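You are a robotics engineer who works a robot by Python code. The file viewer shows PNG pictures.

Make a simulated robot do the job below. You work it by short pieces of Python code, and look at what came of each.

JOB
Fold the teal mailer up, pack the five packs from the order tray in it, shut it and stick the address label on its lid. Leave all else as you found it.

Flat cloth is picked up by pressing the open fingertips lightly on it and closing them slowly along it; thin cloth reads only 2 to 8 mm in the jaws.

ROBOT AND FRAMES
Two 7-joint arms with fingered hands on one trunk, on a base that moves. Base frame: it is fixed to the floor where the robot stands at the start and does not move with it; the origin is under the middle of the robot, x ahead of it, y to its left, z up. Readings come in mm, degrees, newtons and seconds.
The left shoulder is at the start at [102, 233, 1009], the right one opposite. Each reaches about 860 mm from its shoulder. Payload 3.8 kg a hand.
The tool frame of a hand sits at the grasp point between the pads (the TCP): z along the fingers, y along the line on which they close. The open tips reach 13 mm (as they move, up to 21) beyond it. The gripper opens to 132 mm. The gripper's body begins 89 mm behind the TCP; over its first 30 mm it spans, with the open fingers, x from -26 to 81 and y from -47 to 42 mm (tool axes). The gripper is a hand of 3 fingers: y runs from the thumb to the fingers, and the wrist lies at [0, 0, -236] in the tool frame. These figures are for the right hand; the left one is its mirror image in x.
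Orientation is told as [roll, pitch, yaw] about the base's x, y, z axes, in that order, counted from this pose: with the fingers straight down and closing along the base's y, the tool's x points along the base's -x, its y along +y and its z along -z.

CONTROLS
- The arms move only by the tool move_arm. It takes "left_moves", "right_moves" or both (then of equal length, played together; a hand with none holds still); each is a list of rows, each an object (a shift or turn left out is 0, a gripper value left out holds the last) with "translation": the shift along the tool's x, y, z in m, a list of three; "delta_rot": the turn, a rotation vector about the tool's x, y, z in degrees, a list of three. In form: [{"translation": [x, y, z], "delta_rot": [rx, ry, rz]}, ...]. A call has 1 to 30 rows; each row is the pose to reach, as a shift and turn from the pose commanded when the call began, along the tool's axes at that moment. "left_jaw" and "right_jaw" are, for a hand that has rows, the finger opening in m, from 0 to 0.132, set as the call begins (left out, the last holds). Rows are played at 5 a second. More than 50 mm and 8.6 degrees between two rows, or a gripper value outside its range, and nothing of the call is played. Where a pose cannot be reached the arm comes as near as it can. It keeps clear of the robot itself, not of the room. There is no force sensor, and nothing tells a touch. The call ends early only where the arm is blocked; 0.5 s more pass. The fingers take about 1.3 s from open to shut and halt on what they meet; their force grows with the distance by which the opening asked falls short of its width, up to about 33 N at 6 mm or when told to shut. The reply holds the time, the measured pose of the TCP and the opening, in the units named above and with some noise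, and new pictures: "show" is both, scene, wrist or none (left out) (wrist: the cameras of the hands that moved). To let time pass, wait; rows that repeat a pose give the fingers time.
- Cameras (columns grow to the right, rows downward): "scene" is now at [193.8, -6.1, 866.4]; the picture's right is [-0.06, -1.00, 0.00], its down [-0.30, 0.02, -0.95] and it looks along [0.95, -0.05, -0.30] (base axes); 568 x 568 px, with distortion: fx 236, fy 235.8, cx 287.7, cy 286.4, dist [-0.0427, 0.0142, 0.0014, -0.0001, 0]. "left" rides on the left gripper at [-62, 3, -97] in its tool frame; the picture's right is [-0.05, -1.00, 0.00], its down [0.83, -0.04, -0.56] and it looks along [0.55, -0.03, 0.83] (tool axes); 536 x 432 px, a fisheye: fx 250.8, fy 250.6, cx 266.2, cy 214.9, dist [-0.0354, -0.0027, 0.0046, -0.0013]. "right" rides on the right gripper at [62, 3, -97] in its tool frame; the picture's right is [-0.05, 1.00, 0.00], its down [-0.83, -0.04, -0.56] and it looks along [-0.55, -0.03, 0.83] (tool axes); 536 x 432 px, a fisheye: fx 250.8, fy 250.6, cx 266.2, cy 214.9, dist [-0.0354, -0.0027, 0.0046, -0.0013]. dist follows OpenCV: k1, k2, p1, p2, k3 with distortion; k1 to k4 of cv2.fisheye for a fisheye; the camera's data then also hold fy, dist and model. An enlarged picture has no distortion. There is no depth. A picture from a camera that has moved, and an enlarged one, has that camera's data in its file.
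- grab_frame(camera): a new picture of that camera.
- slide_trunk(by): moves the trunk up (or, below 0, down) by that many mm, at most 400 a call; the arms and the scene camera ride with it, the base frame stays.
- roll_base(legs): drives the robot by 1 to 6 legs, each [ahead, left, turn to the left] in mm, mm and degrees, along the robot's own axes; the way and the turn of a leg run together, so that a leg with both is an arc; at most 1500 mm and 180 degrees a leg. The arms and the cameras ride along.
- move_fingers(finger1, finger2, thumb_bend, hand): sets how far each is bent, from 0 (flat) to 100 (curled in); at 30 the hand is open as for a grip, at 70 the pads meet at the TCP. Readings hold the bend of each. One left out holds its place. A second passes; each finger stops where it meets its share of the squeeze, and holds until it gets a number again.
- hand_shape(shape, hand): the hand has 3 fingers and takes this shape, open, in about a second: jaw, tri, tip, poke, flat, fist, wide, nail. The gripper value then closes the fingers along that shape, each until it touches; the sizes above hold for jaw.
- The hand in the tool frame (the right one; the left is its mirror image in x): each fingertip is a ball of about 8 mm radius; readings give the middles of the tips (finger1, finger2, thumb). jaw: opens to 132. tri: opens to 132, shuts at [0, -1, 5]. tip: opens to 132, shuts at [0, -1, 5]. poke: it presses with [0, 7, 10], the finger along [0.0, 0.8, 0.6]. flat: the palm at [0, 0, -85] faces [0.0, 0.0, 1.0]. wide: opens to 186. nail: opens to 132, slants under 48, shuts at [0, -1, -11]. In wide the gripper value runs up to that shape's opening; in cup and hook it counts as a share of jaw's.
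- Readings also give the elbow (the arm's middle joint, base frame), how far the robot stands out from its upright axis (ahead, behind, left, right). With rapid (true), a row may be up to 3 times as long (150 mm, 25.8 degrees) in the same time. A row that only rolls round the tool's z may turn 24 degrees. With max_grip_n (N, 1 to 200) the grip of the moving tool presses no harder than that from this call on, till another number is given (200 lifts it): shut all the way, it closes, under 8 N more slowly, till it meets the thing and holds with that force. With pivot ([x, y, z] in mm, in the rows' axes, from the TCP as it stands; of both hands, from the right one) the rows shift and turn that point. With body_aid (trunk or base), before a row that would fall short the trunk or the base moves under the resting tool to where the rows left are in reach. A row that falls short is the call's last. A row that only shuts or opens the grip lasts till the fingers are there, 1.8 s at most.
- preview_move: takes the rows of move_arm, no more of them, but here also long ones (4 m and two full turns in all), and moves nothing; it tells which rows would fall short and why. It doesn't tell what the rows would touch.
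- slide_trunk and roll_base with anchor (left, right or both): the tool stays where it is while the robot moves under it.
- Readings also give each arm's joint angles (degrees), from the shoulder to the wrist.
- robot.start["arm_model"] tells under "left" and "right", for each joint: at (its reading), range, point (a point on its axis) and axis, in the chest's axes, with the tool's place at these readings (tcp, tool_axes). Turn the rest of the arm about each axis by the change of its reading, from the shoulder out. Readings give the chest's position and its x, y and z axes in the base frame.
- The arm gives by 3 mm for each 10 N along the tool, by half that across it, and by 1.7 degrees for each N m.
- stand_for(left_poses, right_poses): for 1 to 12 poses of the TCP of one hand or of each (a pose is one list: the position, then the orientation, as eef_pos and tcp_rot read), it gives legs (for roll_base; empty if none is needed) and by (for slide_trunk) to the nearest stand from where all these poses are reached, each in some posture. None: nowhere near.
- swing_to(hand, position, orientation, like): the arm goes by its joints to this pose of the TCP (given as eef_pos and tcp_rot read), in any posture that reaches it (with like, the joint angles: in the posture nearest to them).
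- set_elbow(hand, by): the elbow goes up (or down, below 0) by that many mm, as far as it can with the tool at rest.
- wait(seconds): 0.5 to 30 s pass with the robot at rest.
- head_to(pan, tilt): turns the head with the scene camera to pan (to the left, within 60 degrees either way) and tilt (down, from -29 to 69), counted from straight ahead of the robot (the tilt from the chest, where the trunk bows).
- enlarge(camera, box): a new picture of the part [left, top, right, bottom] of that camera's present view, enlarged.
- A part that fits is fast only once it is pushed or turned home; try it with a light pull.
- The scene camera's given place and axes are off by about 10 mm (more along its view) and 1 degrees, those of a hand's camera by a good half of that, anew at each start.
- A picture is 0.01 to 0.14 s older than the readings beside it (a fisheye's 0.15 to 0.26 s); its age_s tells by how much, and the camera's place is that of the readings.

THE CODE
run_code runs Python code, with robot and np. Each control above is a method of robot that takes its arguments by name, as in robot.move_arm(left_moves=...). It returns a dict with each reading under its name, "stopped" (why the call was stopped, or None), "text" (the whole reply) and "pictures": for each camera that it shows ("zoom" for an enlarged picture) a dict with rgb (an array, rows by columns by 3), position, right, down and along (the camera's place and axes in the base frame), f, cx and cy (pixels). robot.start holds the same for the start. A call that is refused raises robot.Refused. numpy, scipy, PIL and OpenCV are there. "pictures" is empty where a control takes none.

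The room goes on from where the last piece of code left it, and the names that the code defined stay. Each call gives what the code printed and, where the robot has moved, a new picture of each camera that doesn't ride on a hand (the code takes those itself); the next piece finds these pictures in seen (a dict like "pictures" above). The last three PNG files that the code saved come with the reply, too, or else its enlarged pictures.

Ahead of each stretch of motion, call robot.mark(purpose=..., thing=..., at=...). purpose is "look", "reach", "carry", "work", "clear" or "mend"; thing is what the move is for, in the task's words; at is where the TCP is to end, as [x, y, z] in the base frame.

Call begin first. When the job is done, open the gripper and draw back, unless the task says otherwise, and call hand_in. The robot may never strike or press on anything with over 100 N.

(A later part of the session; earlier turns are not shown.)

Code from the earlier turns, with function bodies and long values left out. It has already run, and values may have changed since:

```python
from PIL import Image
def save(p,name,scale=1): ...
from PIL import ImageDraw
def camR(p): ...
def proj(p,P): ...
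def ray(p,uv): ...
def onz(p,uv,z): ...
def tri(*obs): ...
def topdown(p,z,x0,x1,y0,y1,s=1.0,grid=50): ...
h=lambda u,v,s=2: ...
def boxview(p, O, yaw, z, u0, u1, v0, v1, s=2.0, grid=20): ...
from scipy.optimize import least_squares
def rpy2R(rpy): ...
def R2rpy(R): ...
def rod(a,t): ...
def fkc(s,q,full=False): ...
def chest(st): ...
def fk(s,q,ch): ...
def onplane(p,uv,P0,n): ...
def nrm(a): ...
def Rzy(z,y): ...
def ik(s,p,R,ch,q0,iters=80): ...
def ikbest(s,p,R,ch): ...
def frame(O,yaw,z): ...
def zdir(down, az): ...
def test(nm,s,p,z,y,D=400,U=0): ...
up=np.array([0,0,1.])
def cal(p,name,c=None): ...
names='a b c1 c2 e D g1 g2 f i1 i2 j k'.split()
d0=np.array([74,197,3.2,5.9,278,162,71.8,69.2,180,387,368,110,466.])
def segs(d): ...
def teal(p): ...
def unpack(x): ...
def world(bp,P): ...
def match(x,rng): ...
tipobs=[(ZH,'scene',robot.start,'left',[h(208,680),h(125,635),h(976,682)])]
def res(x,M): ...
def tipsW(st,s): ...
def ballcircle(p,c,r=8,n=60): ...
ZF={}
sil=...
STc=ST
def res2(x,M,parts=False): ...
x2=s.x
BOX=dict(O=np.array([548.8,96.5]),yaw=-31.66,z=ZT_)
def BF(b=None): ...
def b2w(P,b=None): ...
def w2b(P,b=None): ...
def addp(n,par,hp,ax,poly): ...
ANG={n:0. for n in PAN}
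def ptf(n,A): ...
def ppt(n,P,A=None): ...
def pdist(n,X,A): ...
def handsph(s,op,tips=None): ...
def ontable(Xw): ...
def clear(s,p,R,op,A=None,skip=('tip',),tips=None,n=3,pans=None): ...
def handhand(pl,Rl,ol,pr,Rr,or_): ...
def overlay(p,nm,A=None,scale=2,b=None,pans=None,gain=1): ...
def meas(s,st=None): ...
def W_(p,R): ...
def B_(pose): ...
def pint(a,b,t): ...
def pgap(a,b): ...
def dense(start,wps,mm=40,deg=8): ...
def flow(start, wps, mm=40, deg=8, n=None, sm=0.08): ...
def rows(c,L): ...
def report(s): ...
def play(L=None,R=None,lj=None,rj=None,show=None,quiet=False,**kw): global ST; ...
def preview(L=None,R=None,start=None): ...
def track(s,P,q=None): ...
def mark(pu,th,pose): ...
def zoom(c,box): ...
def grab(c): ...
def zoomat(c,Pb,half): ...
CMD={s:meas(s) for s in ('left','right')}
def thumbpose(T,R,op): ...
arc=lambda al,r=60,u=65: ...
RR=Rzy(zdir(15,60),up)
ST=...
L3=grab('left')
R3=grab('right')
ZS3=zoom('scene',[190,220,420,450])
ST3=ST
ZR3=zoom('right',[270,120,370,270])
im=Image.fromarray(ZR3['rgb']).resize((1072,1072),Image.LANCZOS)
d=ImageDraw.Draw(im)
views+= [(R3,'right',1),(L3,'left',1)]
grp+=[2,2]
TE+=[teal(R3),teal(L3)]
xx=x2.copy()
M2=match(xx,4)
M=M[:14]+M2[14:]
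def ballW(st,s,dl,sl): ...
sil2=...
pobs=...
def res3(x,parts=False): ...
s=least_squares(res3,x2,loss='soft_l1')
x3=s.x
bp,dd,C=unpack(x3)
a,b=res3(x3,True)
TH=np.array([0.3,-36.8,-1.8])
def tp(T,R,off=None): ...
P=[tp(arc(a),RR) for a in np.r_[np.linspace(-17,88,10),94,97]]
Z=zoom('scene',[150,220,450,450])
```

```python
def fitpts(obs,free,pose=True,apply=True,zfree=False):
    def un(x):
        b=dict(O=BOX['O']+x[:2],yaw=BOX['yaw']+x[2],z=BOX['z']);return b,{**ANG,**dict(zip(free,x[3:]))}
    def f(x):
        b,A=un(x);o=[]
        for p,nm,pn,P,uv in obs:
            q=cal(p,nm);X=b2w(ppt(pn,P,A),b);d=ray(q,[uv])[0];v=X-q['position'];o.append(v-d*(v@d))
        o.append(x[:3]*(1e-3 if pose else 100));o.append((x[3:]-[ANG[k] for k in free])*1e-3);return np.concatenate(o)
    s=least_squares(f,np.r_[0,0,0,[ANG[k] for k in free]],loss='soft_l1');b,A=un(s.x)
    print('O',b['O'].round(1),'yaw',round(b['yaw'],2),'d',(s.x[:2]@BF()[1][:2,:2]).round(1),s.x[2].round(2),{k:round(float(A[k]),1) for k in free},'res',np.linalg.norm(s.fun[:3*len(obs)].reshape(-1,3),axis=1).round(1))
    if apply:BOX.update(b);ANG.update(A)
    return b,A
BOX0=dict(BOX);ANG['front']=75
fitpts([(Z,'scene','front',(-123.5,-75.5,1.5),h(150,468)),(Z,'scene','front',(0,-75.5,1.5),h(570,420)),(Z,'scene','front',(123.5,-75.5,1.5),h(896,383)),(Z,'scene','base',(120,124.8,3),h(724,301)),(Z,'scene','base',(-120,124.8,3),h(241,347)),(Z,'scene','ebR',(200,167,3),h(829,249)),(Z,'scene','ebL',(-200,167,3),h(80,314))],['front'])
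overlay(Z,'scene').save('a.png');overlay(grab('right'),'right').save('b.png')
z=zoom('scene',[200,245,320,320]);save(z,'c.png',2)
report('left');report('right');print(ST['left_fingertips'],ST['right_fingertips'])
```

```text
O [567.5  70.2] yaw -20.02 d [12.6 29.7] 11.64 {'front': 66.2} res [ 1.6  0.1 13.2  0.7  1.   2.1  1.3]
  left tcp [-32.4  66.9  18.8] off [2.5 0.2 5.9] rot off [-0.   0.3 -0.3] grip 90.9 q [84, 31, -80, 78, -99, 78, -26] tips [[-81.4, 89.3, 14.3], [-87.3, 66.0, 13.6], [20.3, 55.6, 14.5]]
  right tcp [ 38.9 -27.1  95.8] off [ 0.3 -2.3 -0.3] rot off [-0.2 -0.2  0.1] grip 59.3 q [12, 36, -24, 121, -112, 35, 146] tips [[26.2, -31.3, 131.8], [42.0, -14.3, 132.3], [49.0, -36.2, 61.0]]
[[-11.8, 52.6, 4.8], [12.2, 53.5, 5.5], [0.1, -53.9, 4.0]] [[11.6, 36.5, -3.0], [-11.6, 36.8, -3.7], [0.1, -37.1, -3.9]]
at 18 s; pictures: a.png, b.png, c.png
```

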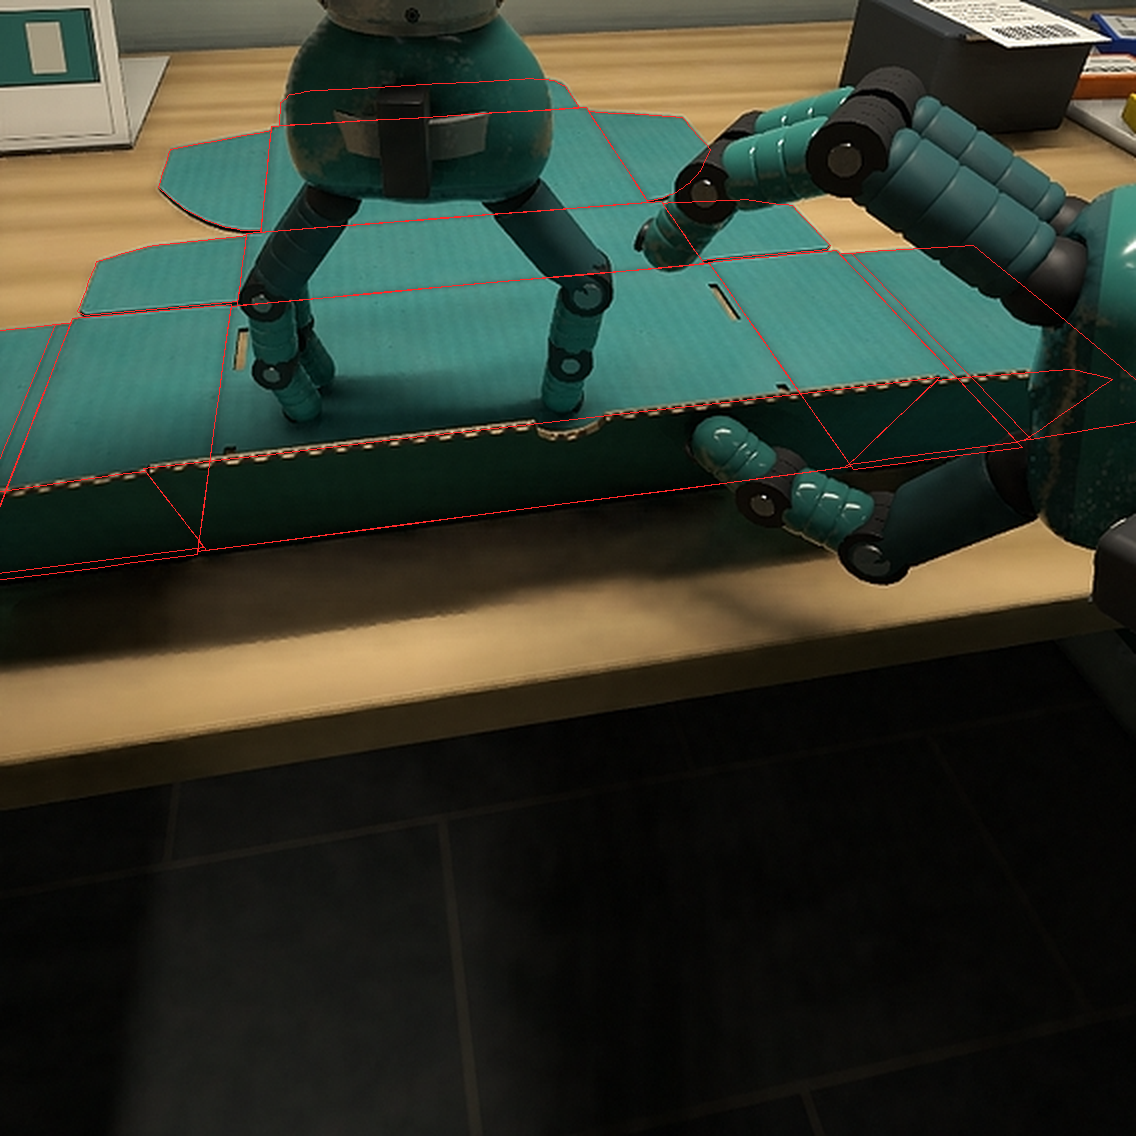

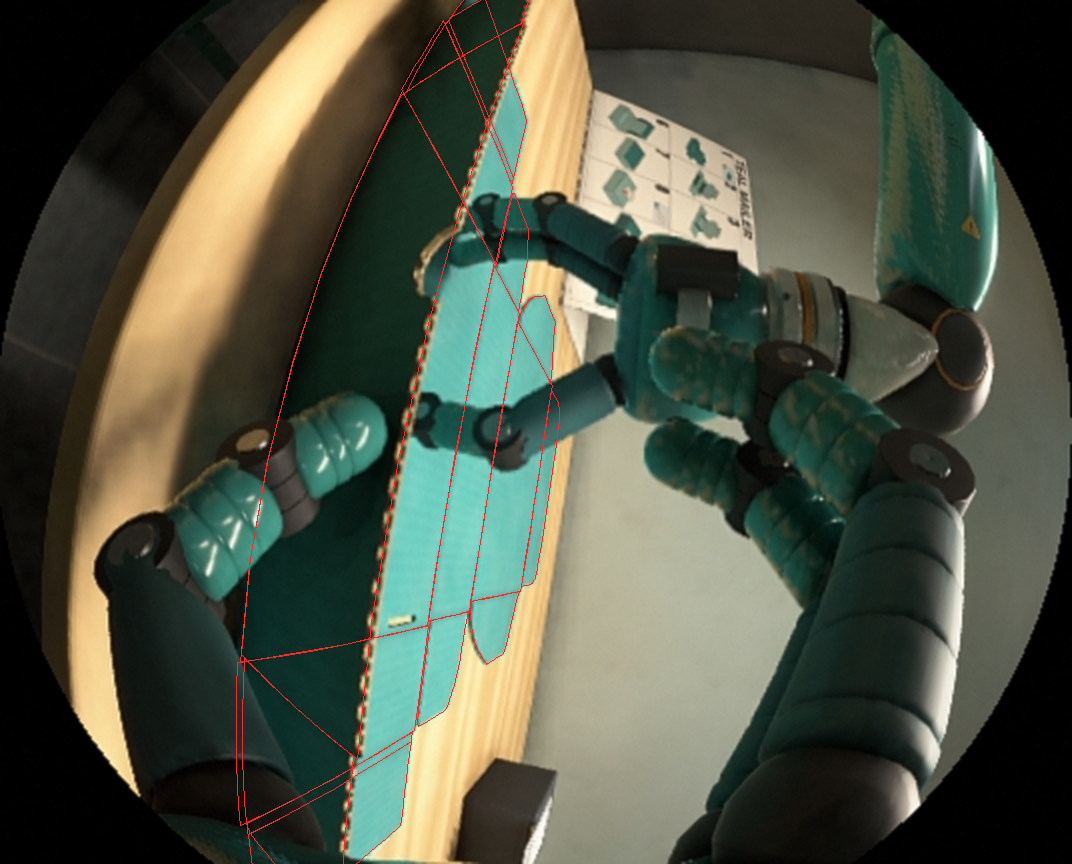

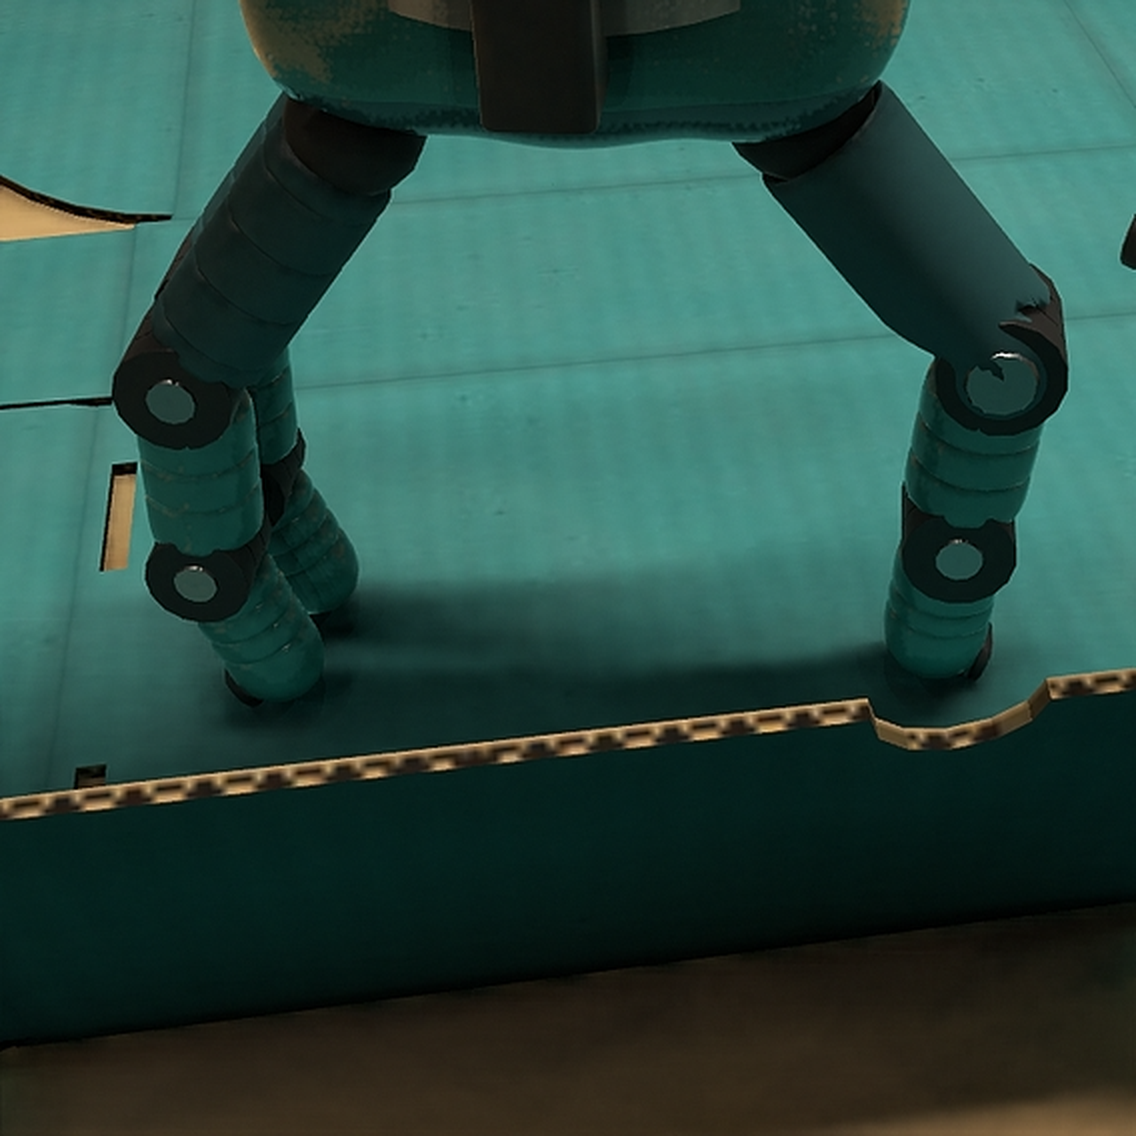

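```python
RR=B_(CMD['right'])[1]
T=B_(CMD['right'])[0]+RR@TH;print(T)
P=[tp([T[0]-3,-48,50],RR),tp([T[0]-8,-62,38],RR),tp([T[0]-14,-68,26],RR)]
mark('mend','teal mailer',P[-1])
cl=B_(CMD['left'])
play([CMD['left'],CMD['left'],W_(cl[0]+[0,0,14],cl[1])],P)
Z=zoom('scene',[150,220,450,450]);overlay(Z,'scene',dict(front=45)).save('a.png')
```

```text
[ 46.79126554 -32.51563764  61.0527691 ]
  left tcp [-33.   65.9  29.5] off [ 1.9 -0.8  2.6] rot off [-0.2  0.  -0.2] grip 88.9 q [84, 32, -80, 80, -98, 78, -25] tips [[-81.6, 87.6, 23.9], [-85.4, 64.2, 24.4], [19.7, 54.7, 25.5]]
  right tcp [ 24.5 -60.   61.9] off [-0.1  0.3  0.8] rot off [ 0.4 -0.2  0.1] grip 59.6 q [6, 36, -28, 121, -112, 30, 140] tips [[11.8, -64.6, 97.9], [27.6, -47.6, 98.5], [34.8, -68.7, 25.4]]
at 19 s; pictures: scene, a.png
```

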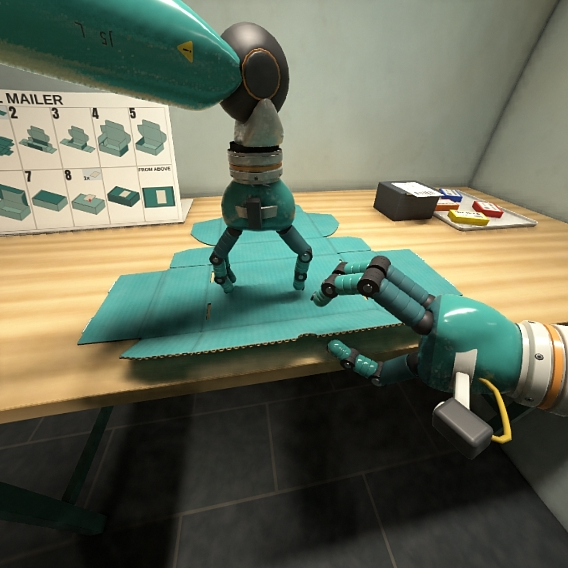

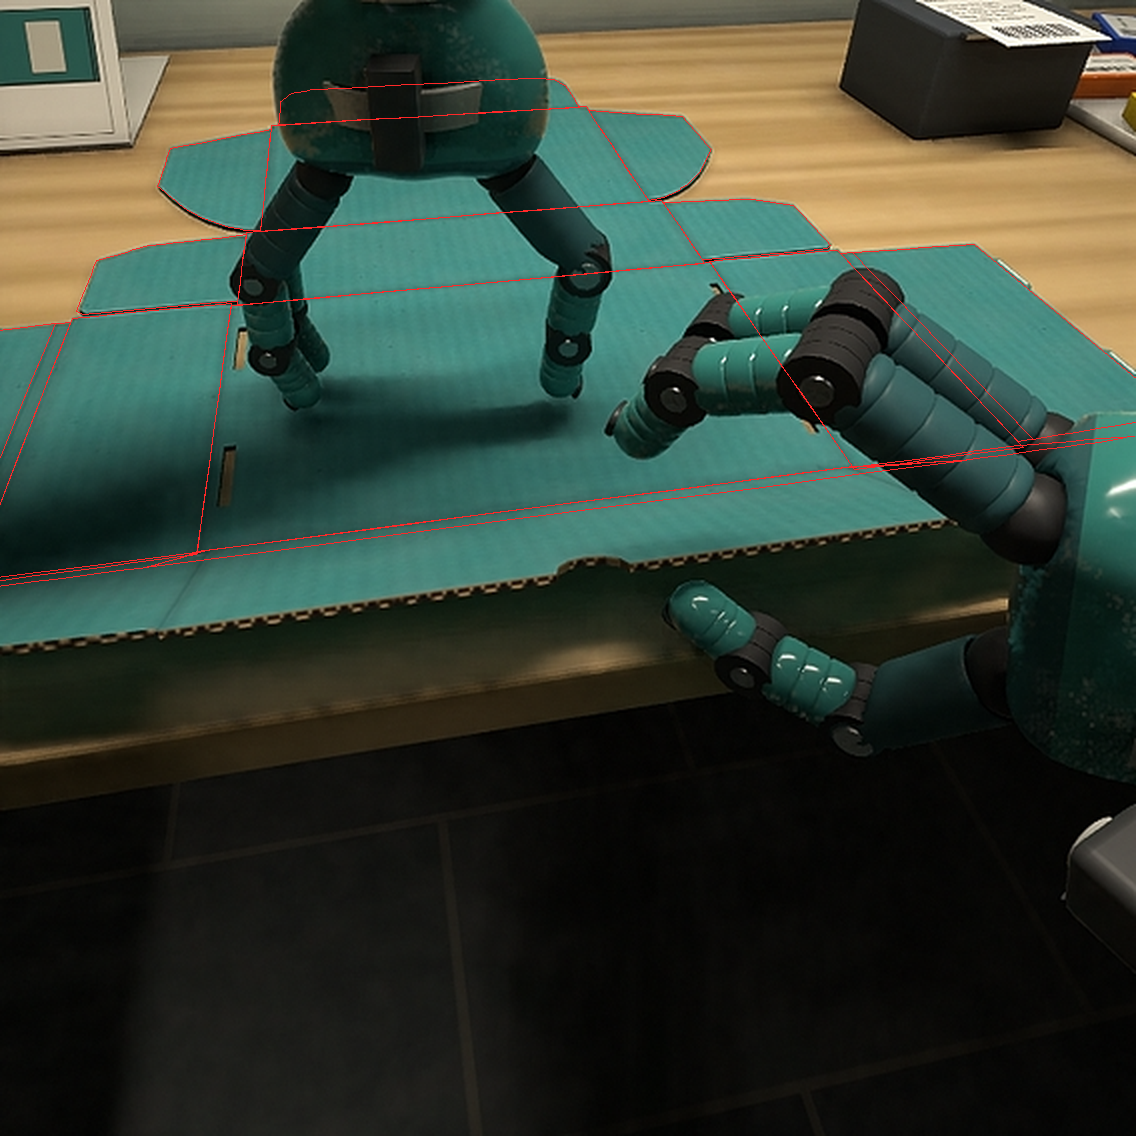

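```python
ANG['front']=30
fitpts([(Z,'scene','front',(-123.5,-75.5,1.5),h(160,635)),(Z,'scene','front',(0,-75.5,1.5),h(595,571)),(Z,'scene','base',(-120,38.2,3),h(227,476)),(Z,'scene','base',(-120,124.8,3),h(241,347)),(Z,'scene','ebR',(200,167,3),h(829,249)),(Z,'scene','ebL',(-200,167,3),h(80,314))],['front'])
overlay(grab('right'),'right').save('b.png')
print(ST['text'])
```

```text
O [566.7  69.1] yaw -19.7 d [ 1.3 -0.4] 0.32 {'front': 31.4} res [0.4 0.8 0.7 0.5 2.8 1.3]
t: 18.7
left_eef_pos: [640.7, 78.6, 827.0]
left_tcp_rot: [0.0, 0.2, -31.9]
left_grip_width: 88.9
left_shape: jaw
left_bend: [43.0, 44.0, 43.0]
left_fingertips: [[-11.2, 52.0, 5.6], [12.4, 50.9, 5.1], [0.1, -53.9, 4.0]]
left_joint angles: [84.2, 31.8, -79.9, 80.2, -98.0, 78.2, -24.8]
left_elbow: [647.9, 374.4, 1128.3]
right_eef_pos: [502.7, 67.7, 859.4]
right_tcp_rot: [75.1, -0.4, -61.6]
right_grip_width: 59.6
right_shape: nail
right_bend: [54.0, 54.0, 42.0]
right_fingertips: [[11.6, 36.5, -3.0], [-11.6, 36.8, -3.7], [-0.1, -38.7, -3.6]]
right_joint angles: [5.6, 35.5, -27.5, 121.2, -112.1, 29.7, 139.7]
right_elbow: [4.6, -75.7, 901.0]
left joints allow a turn about the tool's z of: [140.0, -200.0]
right joints allow a turn about the tool's z of: [50.0, -360.0]
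trunk travel left (down, up): [-474.0, 8.0]
robot x, y, heading: [203.0, 294.8, -31.3]
stands out: [576.0, 280.0, 365.0, 493.0]
chest position: [191.1, 300.6, 1177.8]
chest axes: [[0.8458, -0.5089, -0.1598], [0.5156, 0.8569, 0.0001], [0.1369, -0.0825, 0.9871]]
head pan, tilt: [0.1, 38.0]
at 19 s; pictures: b.png
```

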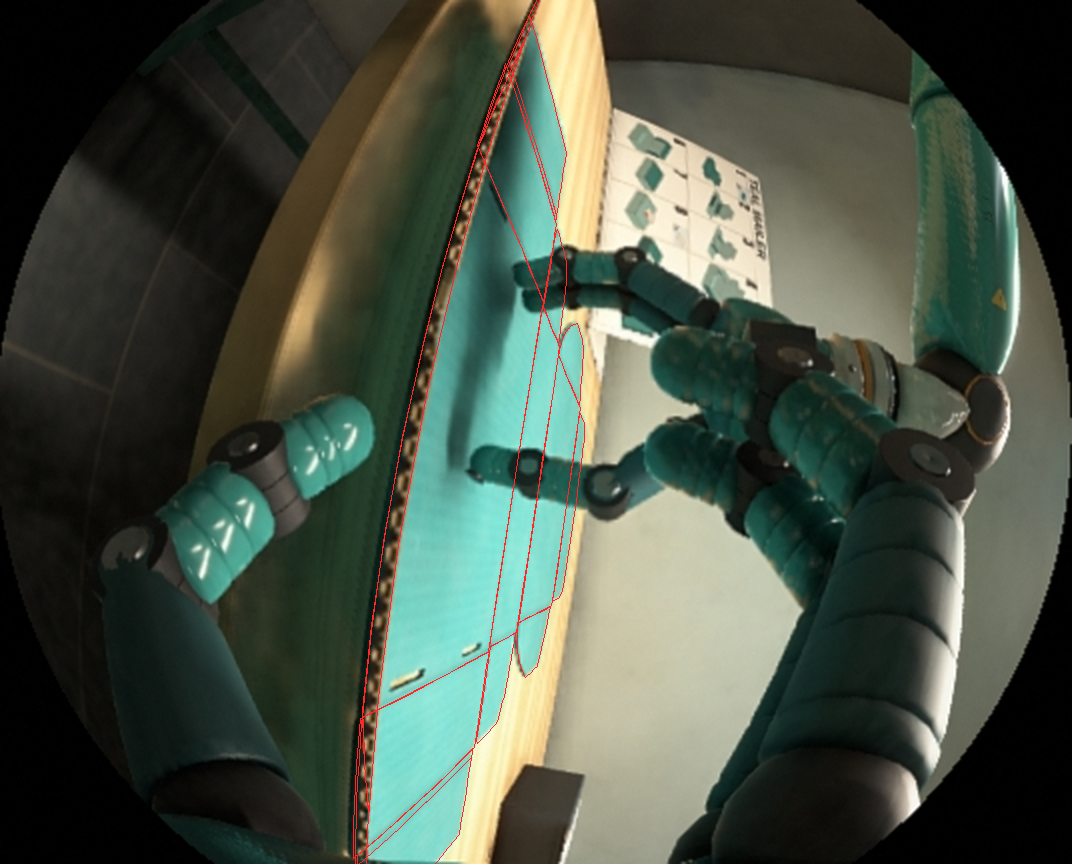

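```python
CMD['left']=(CMD['left'][0]+BF()[1]@np.array([1.7,-0.6,2.3]),CMD['left'][1])
RL=Rzy([0,0,-1],[-1,0,0]);pL=np.array([-5,112,20.0])
PL=flow(CMD['left'],[W_(pL+[0,0,14],RL)],mm=15,deg=3,n=4)+[W_(pL+[0,0,5],RL),W_(pL+[0,0,-2],RL),W_(pL+[0,0,-8],RL)]
mark('reach','teal mailer',PL[-1])
play(PL,None,lj=126);print(ST['left_fingertips'])
z=zoom('scene',[200,220,380,330]);save(z,'c.png',2)
RR=B_(CMD['right'])[1];print(RR[:,2])
def frontpath(als):
    P=[]
    for a in als:
        dn=np.interp(a,[70,120],[15,35]);R=Rzy(zdir(dn,np.interp(a,[20,100],[48.3,50])),up);r=np.interp(a,[20,120],[67,57])
        P.append(tp(arc(a,r,32),R))
    return P
P=frontpath(np.r_[np.linspace(28,108,9),113,117])
print(track('right',P))
for p,a in zip(P[-4:],(107,117,122,126)):print(clear('right',*B_(p),60,dict(front=a)),handhand(*B_(CMD['left']),126,*B_(p),60))
```

```text
left tcp [ -5.  110.7  16.5] off [ 0.  -1.3  4.5] rot off [ 0.1 -0.  -0.1] grip 126.3 q [85, 22, -79, 60, -97, 78, -24] tips [[-76.1, 122.5, 10.5], [-77.3, 98.8, 12.2], [66.5, 110.1, 12.6]]
[[-11.6, 71.2, 6.0], [12.1, 72.3, 4.3], [0.5, -71.5, 3.9]]
[-0.71832282  0.64577475 -0.25881905]
(array([  24.,    7.,   -8.,  110., -134.,   78.,  145.]), np.float64(0.0), np.float64(23.7))
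[(1.2, 'front', 'th'), (49.8, 'base', 'th'), (52.8, 'table', 'th')] (34.1, 'palm', 'f2tip')
[(1.2, 'front', 'th'), (46.8, 'base', 'th'), (49.8, 'table', 'th')] (21.3, 'palm', 'f2tip')
[(1.2, 'front', 'th'), (44.6, 'base', 'th'), (47.6, 'table', 'th')] (15.5, 'palm', 'f2tip')
[(1.2, 'front', 'th'), (42.7, 'base', 'th'), (45.7, 'table', 'th')] (11.4, 'palm', 'f2tip')
at 21 s; pictures: scene, c.png
```

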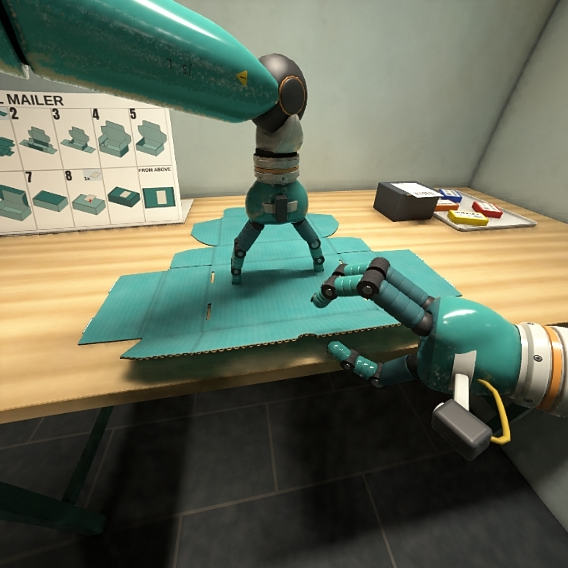

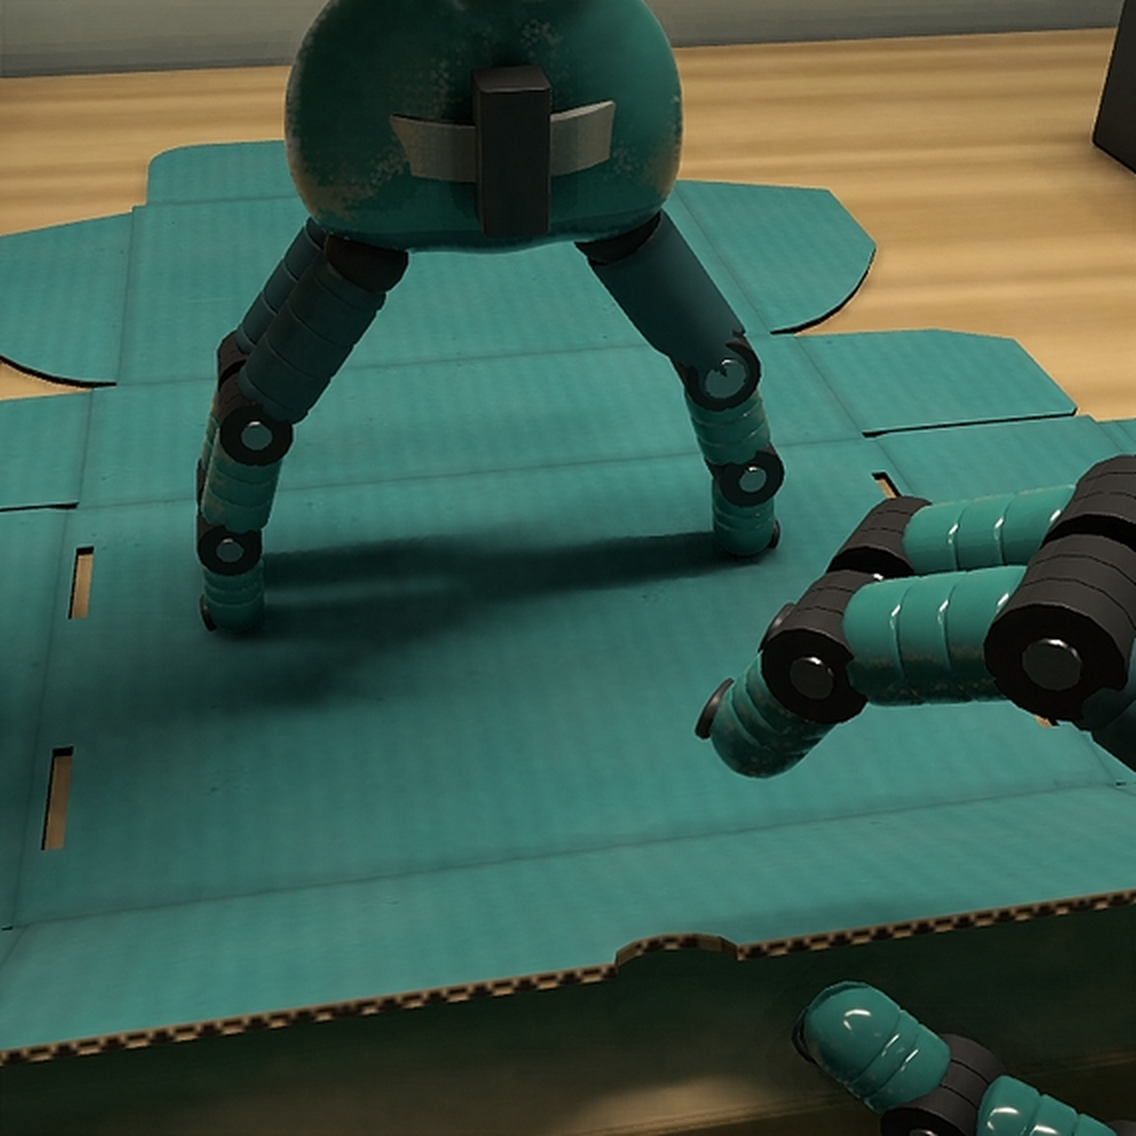

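```python
def frontpath(als):
    P=[]
    for a in als:
        dn=np.interp(a,[70,120],[15,25]);R=Rzy(zdir(dn,np.interp(a,[20,100],[48.3,50])),up);r=np.interp(a,[20,120],[67,57])
        P.append(tp(arc(a,r,34),R))
    return P
P=frontpath(np.r_[np.linspace(26,108,9),114,118])
print(clear('right',*B_(P[-1]),60,dict(front=127)),handhand(*B_(CMD['left']),126,*B_(P[-1]),60))
mark('work','teal mailer',P[-1])
play([W_(pL+[0,0,-12],RL)],P)
Z=zoom('scene',[150,200,450,420]);overlay(Z,'scene',dict(front=125)).save('a.png')
Rr=grab('right');overlay(Rr,'right',dict(front=125)).save('b.png')
```

```text
[(1.0, 'front', 'th'), (41.6, 'base', 'th'), (44.6, 'table', 'th')] (16.2, 'palm', 'f2tip')
  left tcp [ -5.2 111.1  18.7] off [-0.2 -0.9 10.7] rot off [ 0.3 -0.1  0. ] grip 127.4 q [85, 22, -79, 60, -97, 77, -24] tips [[-75.7, 123.1, 13.0], [-76.7, 99.1, 12.5], [65.7, 111.6, 13.5]]
  right tcp [20.6 35.1 86.7] off [-0.6 -2.8  2. ] rot off [-0.4  0.1 -0.2] grip 59.9 q [26, 32, -26, 111, -118, 46, 156] tips [[3.7, 34.6, 121.2], [19.1, 52.0, 121.6], [36.3, 21.9, 54.6]]
at 23 s; pictures: scene, a.png, b.png
```

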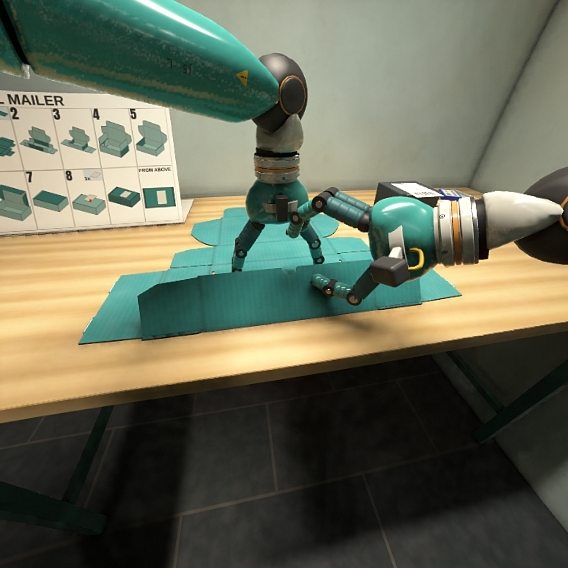

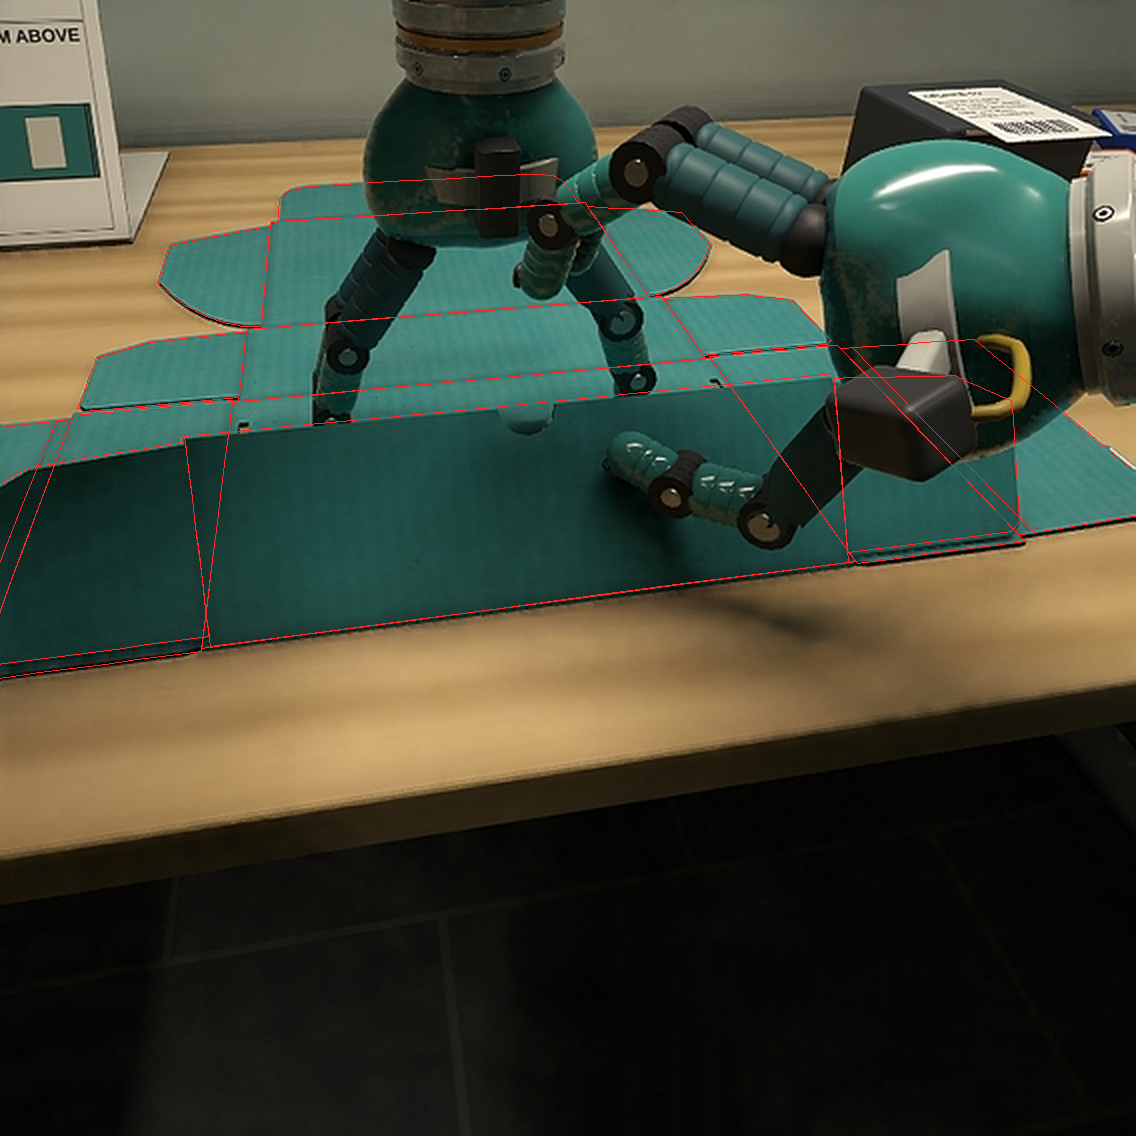

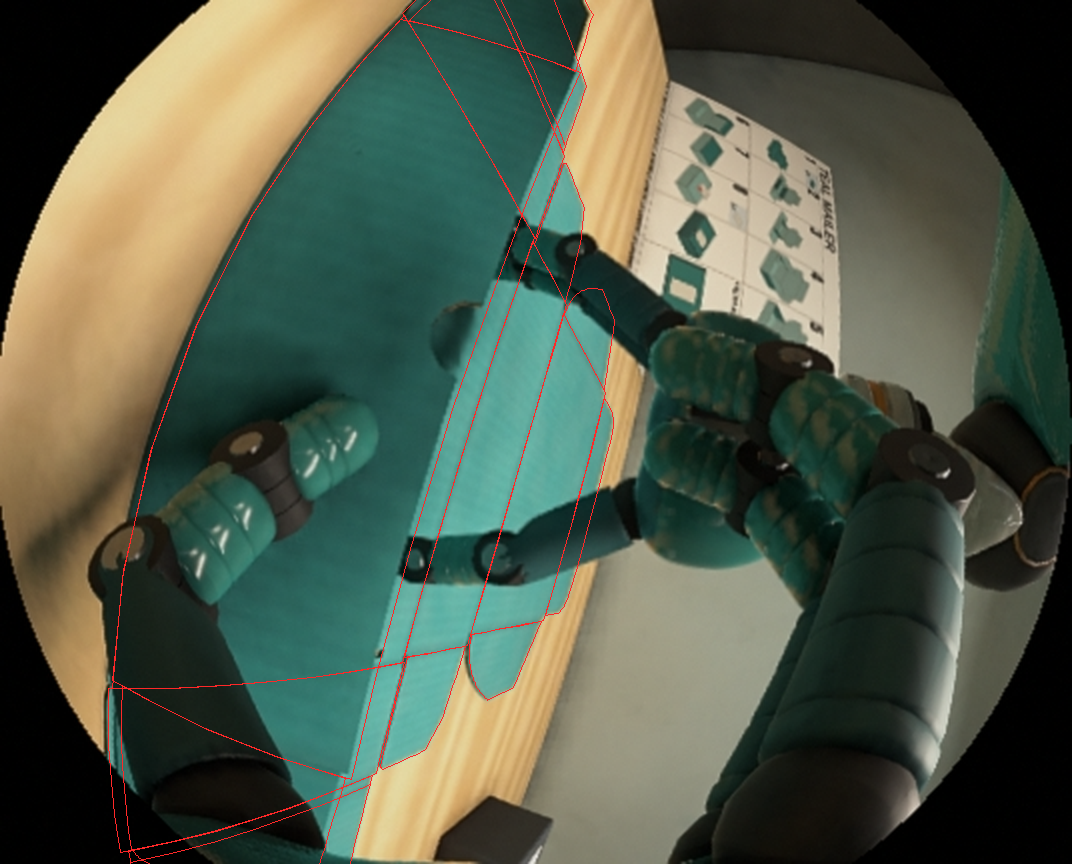

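```python
P=frontpath([105,90,75,62])
mark('clear','teal mailer',P[-1])
play(None,P)
Z=zoom('scene',[150,200,450,420]);overlay(Z,'scene',dict(front=88)).save('a.png')
Rr=grab('right');overlay(Rr,'right',dict(front=88)).save('b.png')
```

```text
right tcp [ 24.4 -22.8  92.5] off [-1.3 -0.9  0.5] rot off [0.1 0.  0. ] grip 59.8 q [13, 35, -25, 119, -111, 35, 145] tips [[11.9, -27.4, 128.5], [27.5, -10.2, 129.0], [34.9, -31.9, 56.0]]
at 25 s; pictures: scene, a.png, b.png
```

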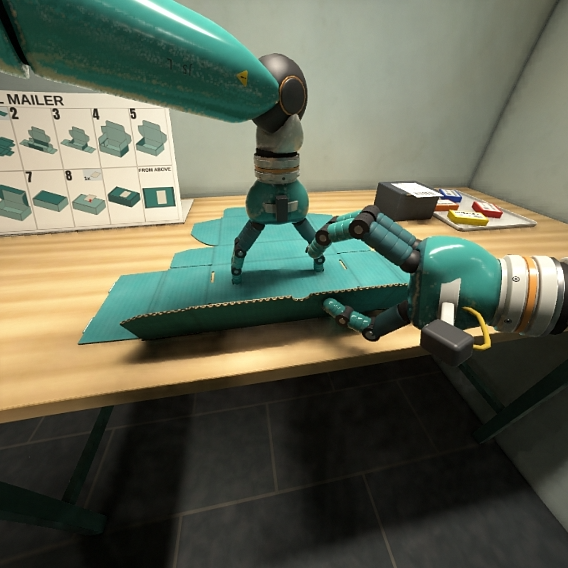

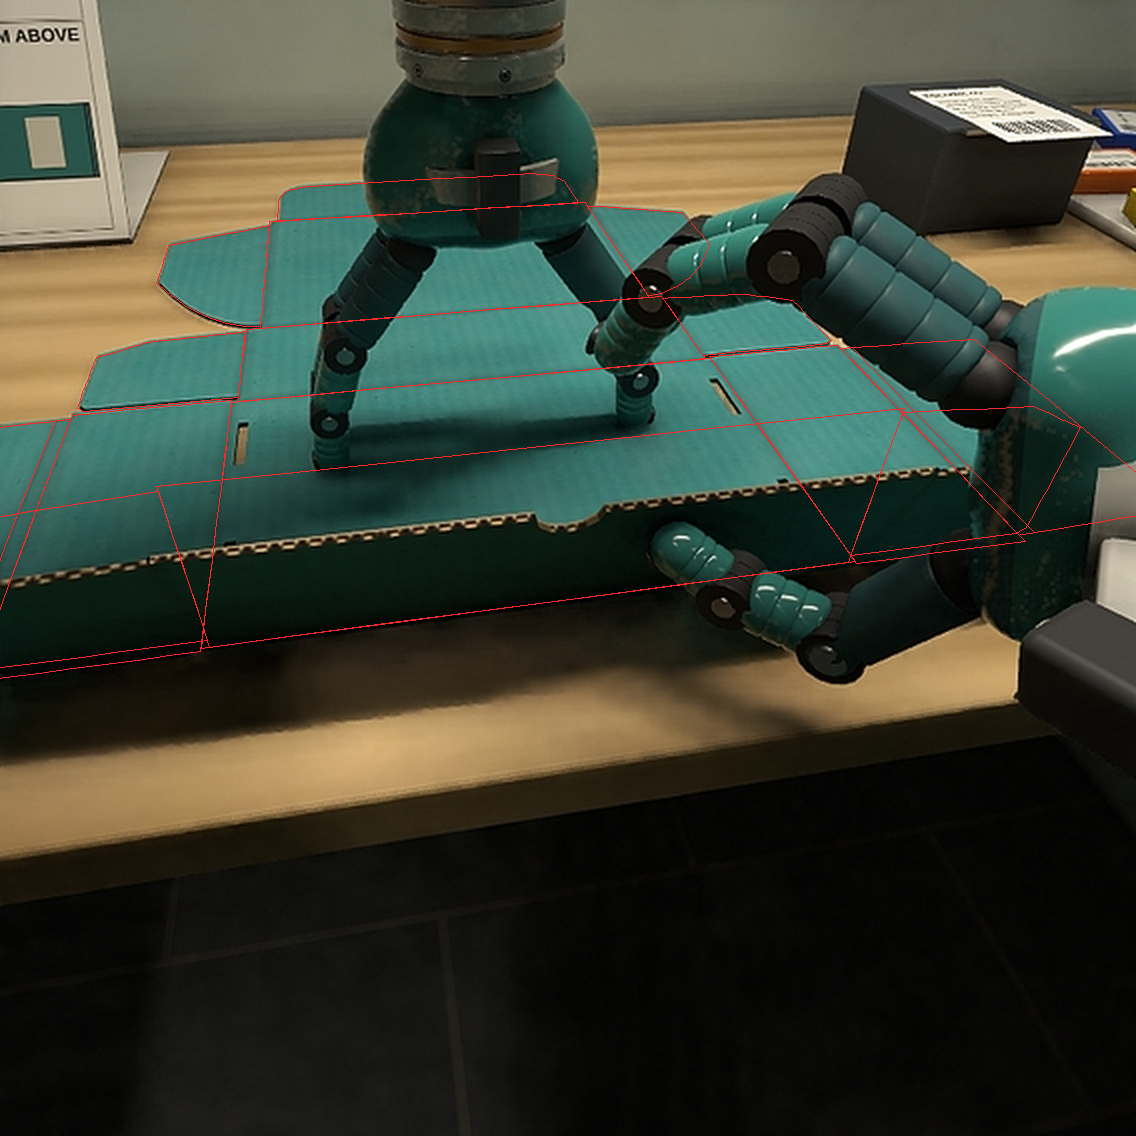

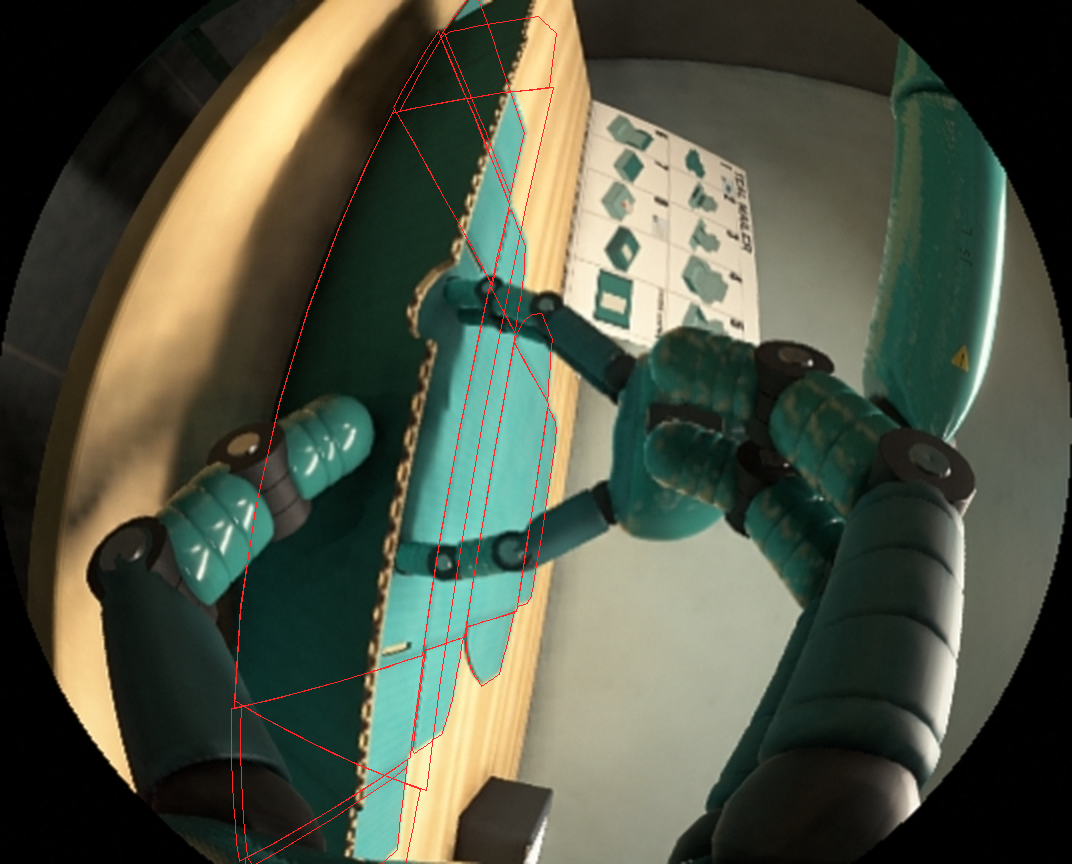

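```python
def frontpath2(als,off):
    P=[]
    for a in als:
        dn=np.interp(a,[62,120,162],[15,36,55]);R=Rzy(zdir(dn,50),up);r=np.interp(a,[60,120,162],[63,59,58])
        P.append(tp(arc(a,r,34),R,off))
    return P
TH24=np.array([0.2,-17.5,-7])
P=[frontpath2([a],TH*(1-t)+TH24*t)[0] for a,t in ((66,.5),(76,1),(88,1),(100,1),(110,1),(118,1))]
mark('work','teal mailer',P[-1])
play(None,P,rj=24);print(ST['right_fingertips'])
for i in range(3):
    ST=robot.wait(seconds=1.5);report('right')
Z=zoom('scene',[150,200,450,420]);overlay(Z,'scene',dict(front=125)).save('a.png')
```

```text
right tcp [21.2 38.4 65.6] off [-0.8  0.3  1.6] rot off [ 0.   0.1 -0.3] grip 19.3 q [31, 31, -28, 110, -125, 57, 162] tips [[12.7, 30.1, 86.2], [27.0, 49.2, 87.8], [37.6, 24.5, 55.8]]
[[11.8, 17.5, -11.0], [-12.0, 19.6, -10.8], [0.0, -20.4, -12.0]]
  right tcp [23.1 38.1 63.3] off [ 1.1 -0.  -0.7] rot off [-0.1  0.  -0.3] grip 24.2 q [31, 31, -28, 110, -125, 57, 162] tips [[13.0, 30.1, 86.5], [29.0, 48.9, 85.5], [40.2, 23.9, 52.9]]
  right tcp [23.2 38.  63.4] off [ 1.2 -0.1 -0.6] rot off [-0.1  0.  -0.3] grip 23.8 q [31, 31, -28, 110, -125, 57, 162] tips [[13.1, 30.0, 86.6], [29.1, 48.8, 85.6], [40.3, 23.9, 53.0]]
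  right tcp [23.  38.1 63.6] off [ 1.   0.  -0.4] rot off [-0.  -0.  -0.3] grip 24.2 q [31, 31, -28, 110, -125, 57, 162] tips [[12.8, 30.1, 86.8], [28.8, 48.9, 85.8], [40.1, 24.0, 53.2]]
at 32 s; pictures: scene, a.png
```

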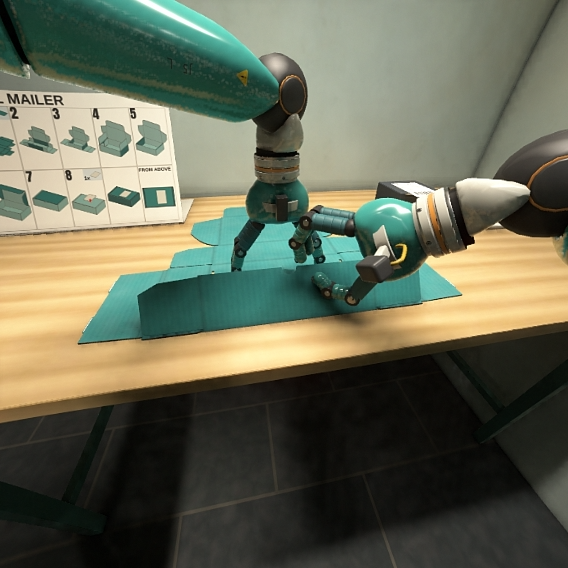

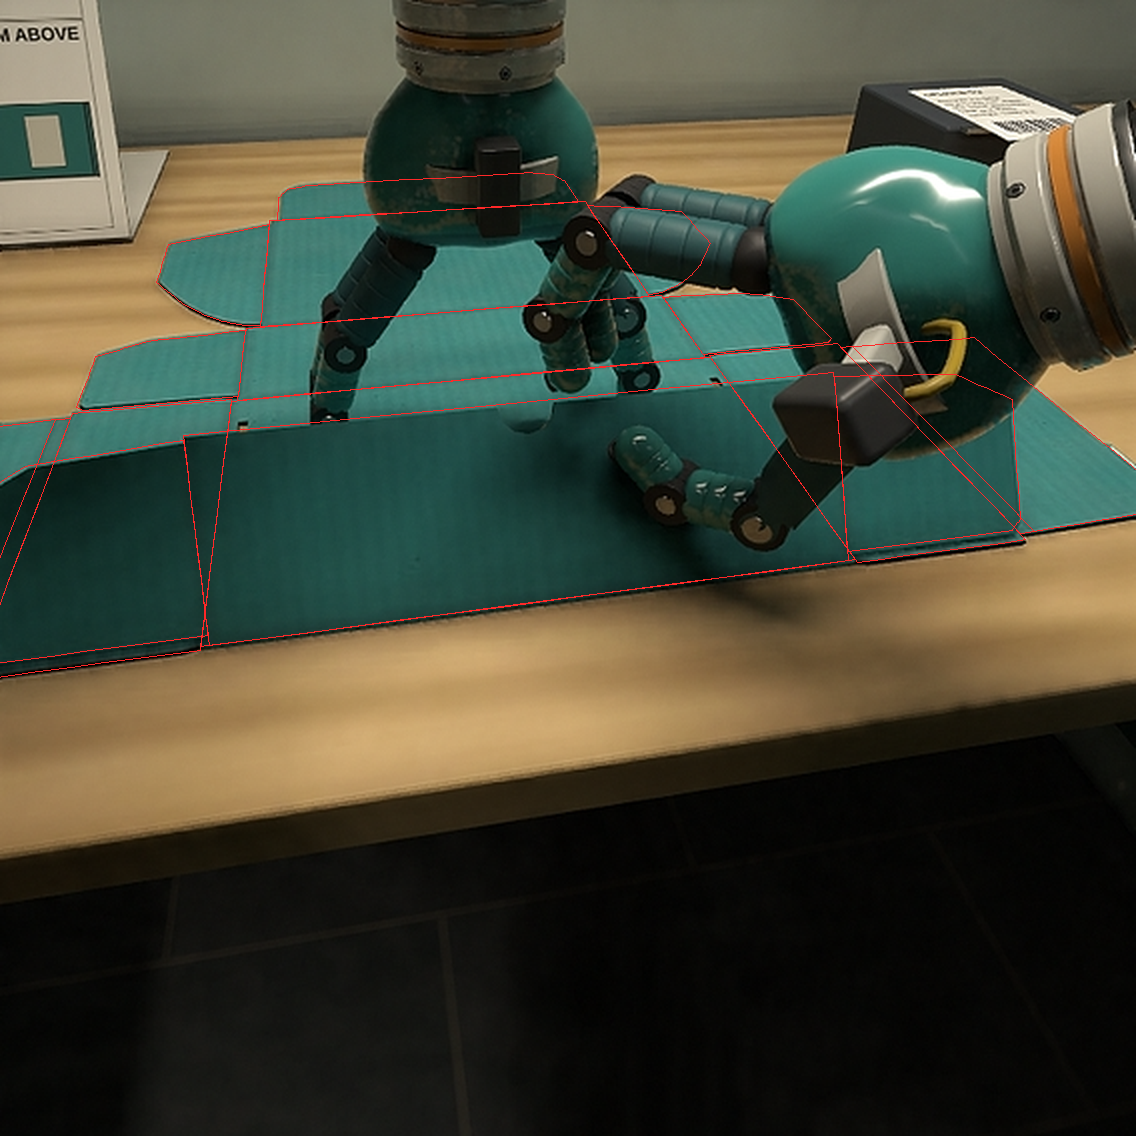

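```python
print(ST['right_fingertips']);T24=np.array(ST['right_fingertips'][2])
P=frontpath2([124,133,142,150,156,161],T24)
print(track('right',P),clear('right',*B_(P[-1]),24,dict(front=172),tips=ST['right_fingertips']),handhand(*B_(CMD['left']),126,*B_(P[-1]),24))
mark('work','teal mailer',P[-1])
play(None,P)
Z=zoom('scene',[150,200,450,420]);overlay(Z,'scene',dict(front=170)).save('a.png')
Rr=grab('right');overlay(Rr,'right',dict(front=170)).save('b.png')
```

```text
[[12.7, 20.4, -11.3], [-12.0, 19.6, -10.8], [-0.3, -21.3, -12.1]]
(array([  37.,   10.,  -18.,   95., -143.,   85.,  154.]), np.float64(0.0), np.float64(17.1)) [(9.9, 'front', 'th'), (15.3, 'base', 'th'), (18.3, 'table', 'th')] (6.0, 'palm', 'f2')
  right tcp [15.8 61.5 38.7] off [ 0.6 -8.8 15.8] rot off [-0.8 -1.  -0.7] grip 22.5 q [44, 24, -32, 98, -132, 78, 169] tips [[-0.5, 58.7, 59.5], [15.9, 77.2, 58.6], [32.5, 46.9, 42.9]]
at 33 s; pictures: scene, a.png, b.png
```

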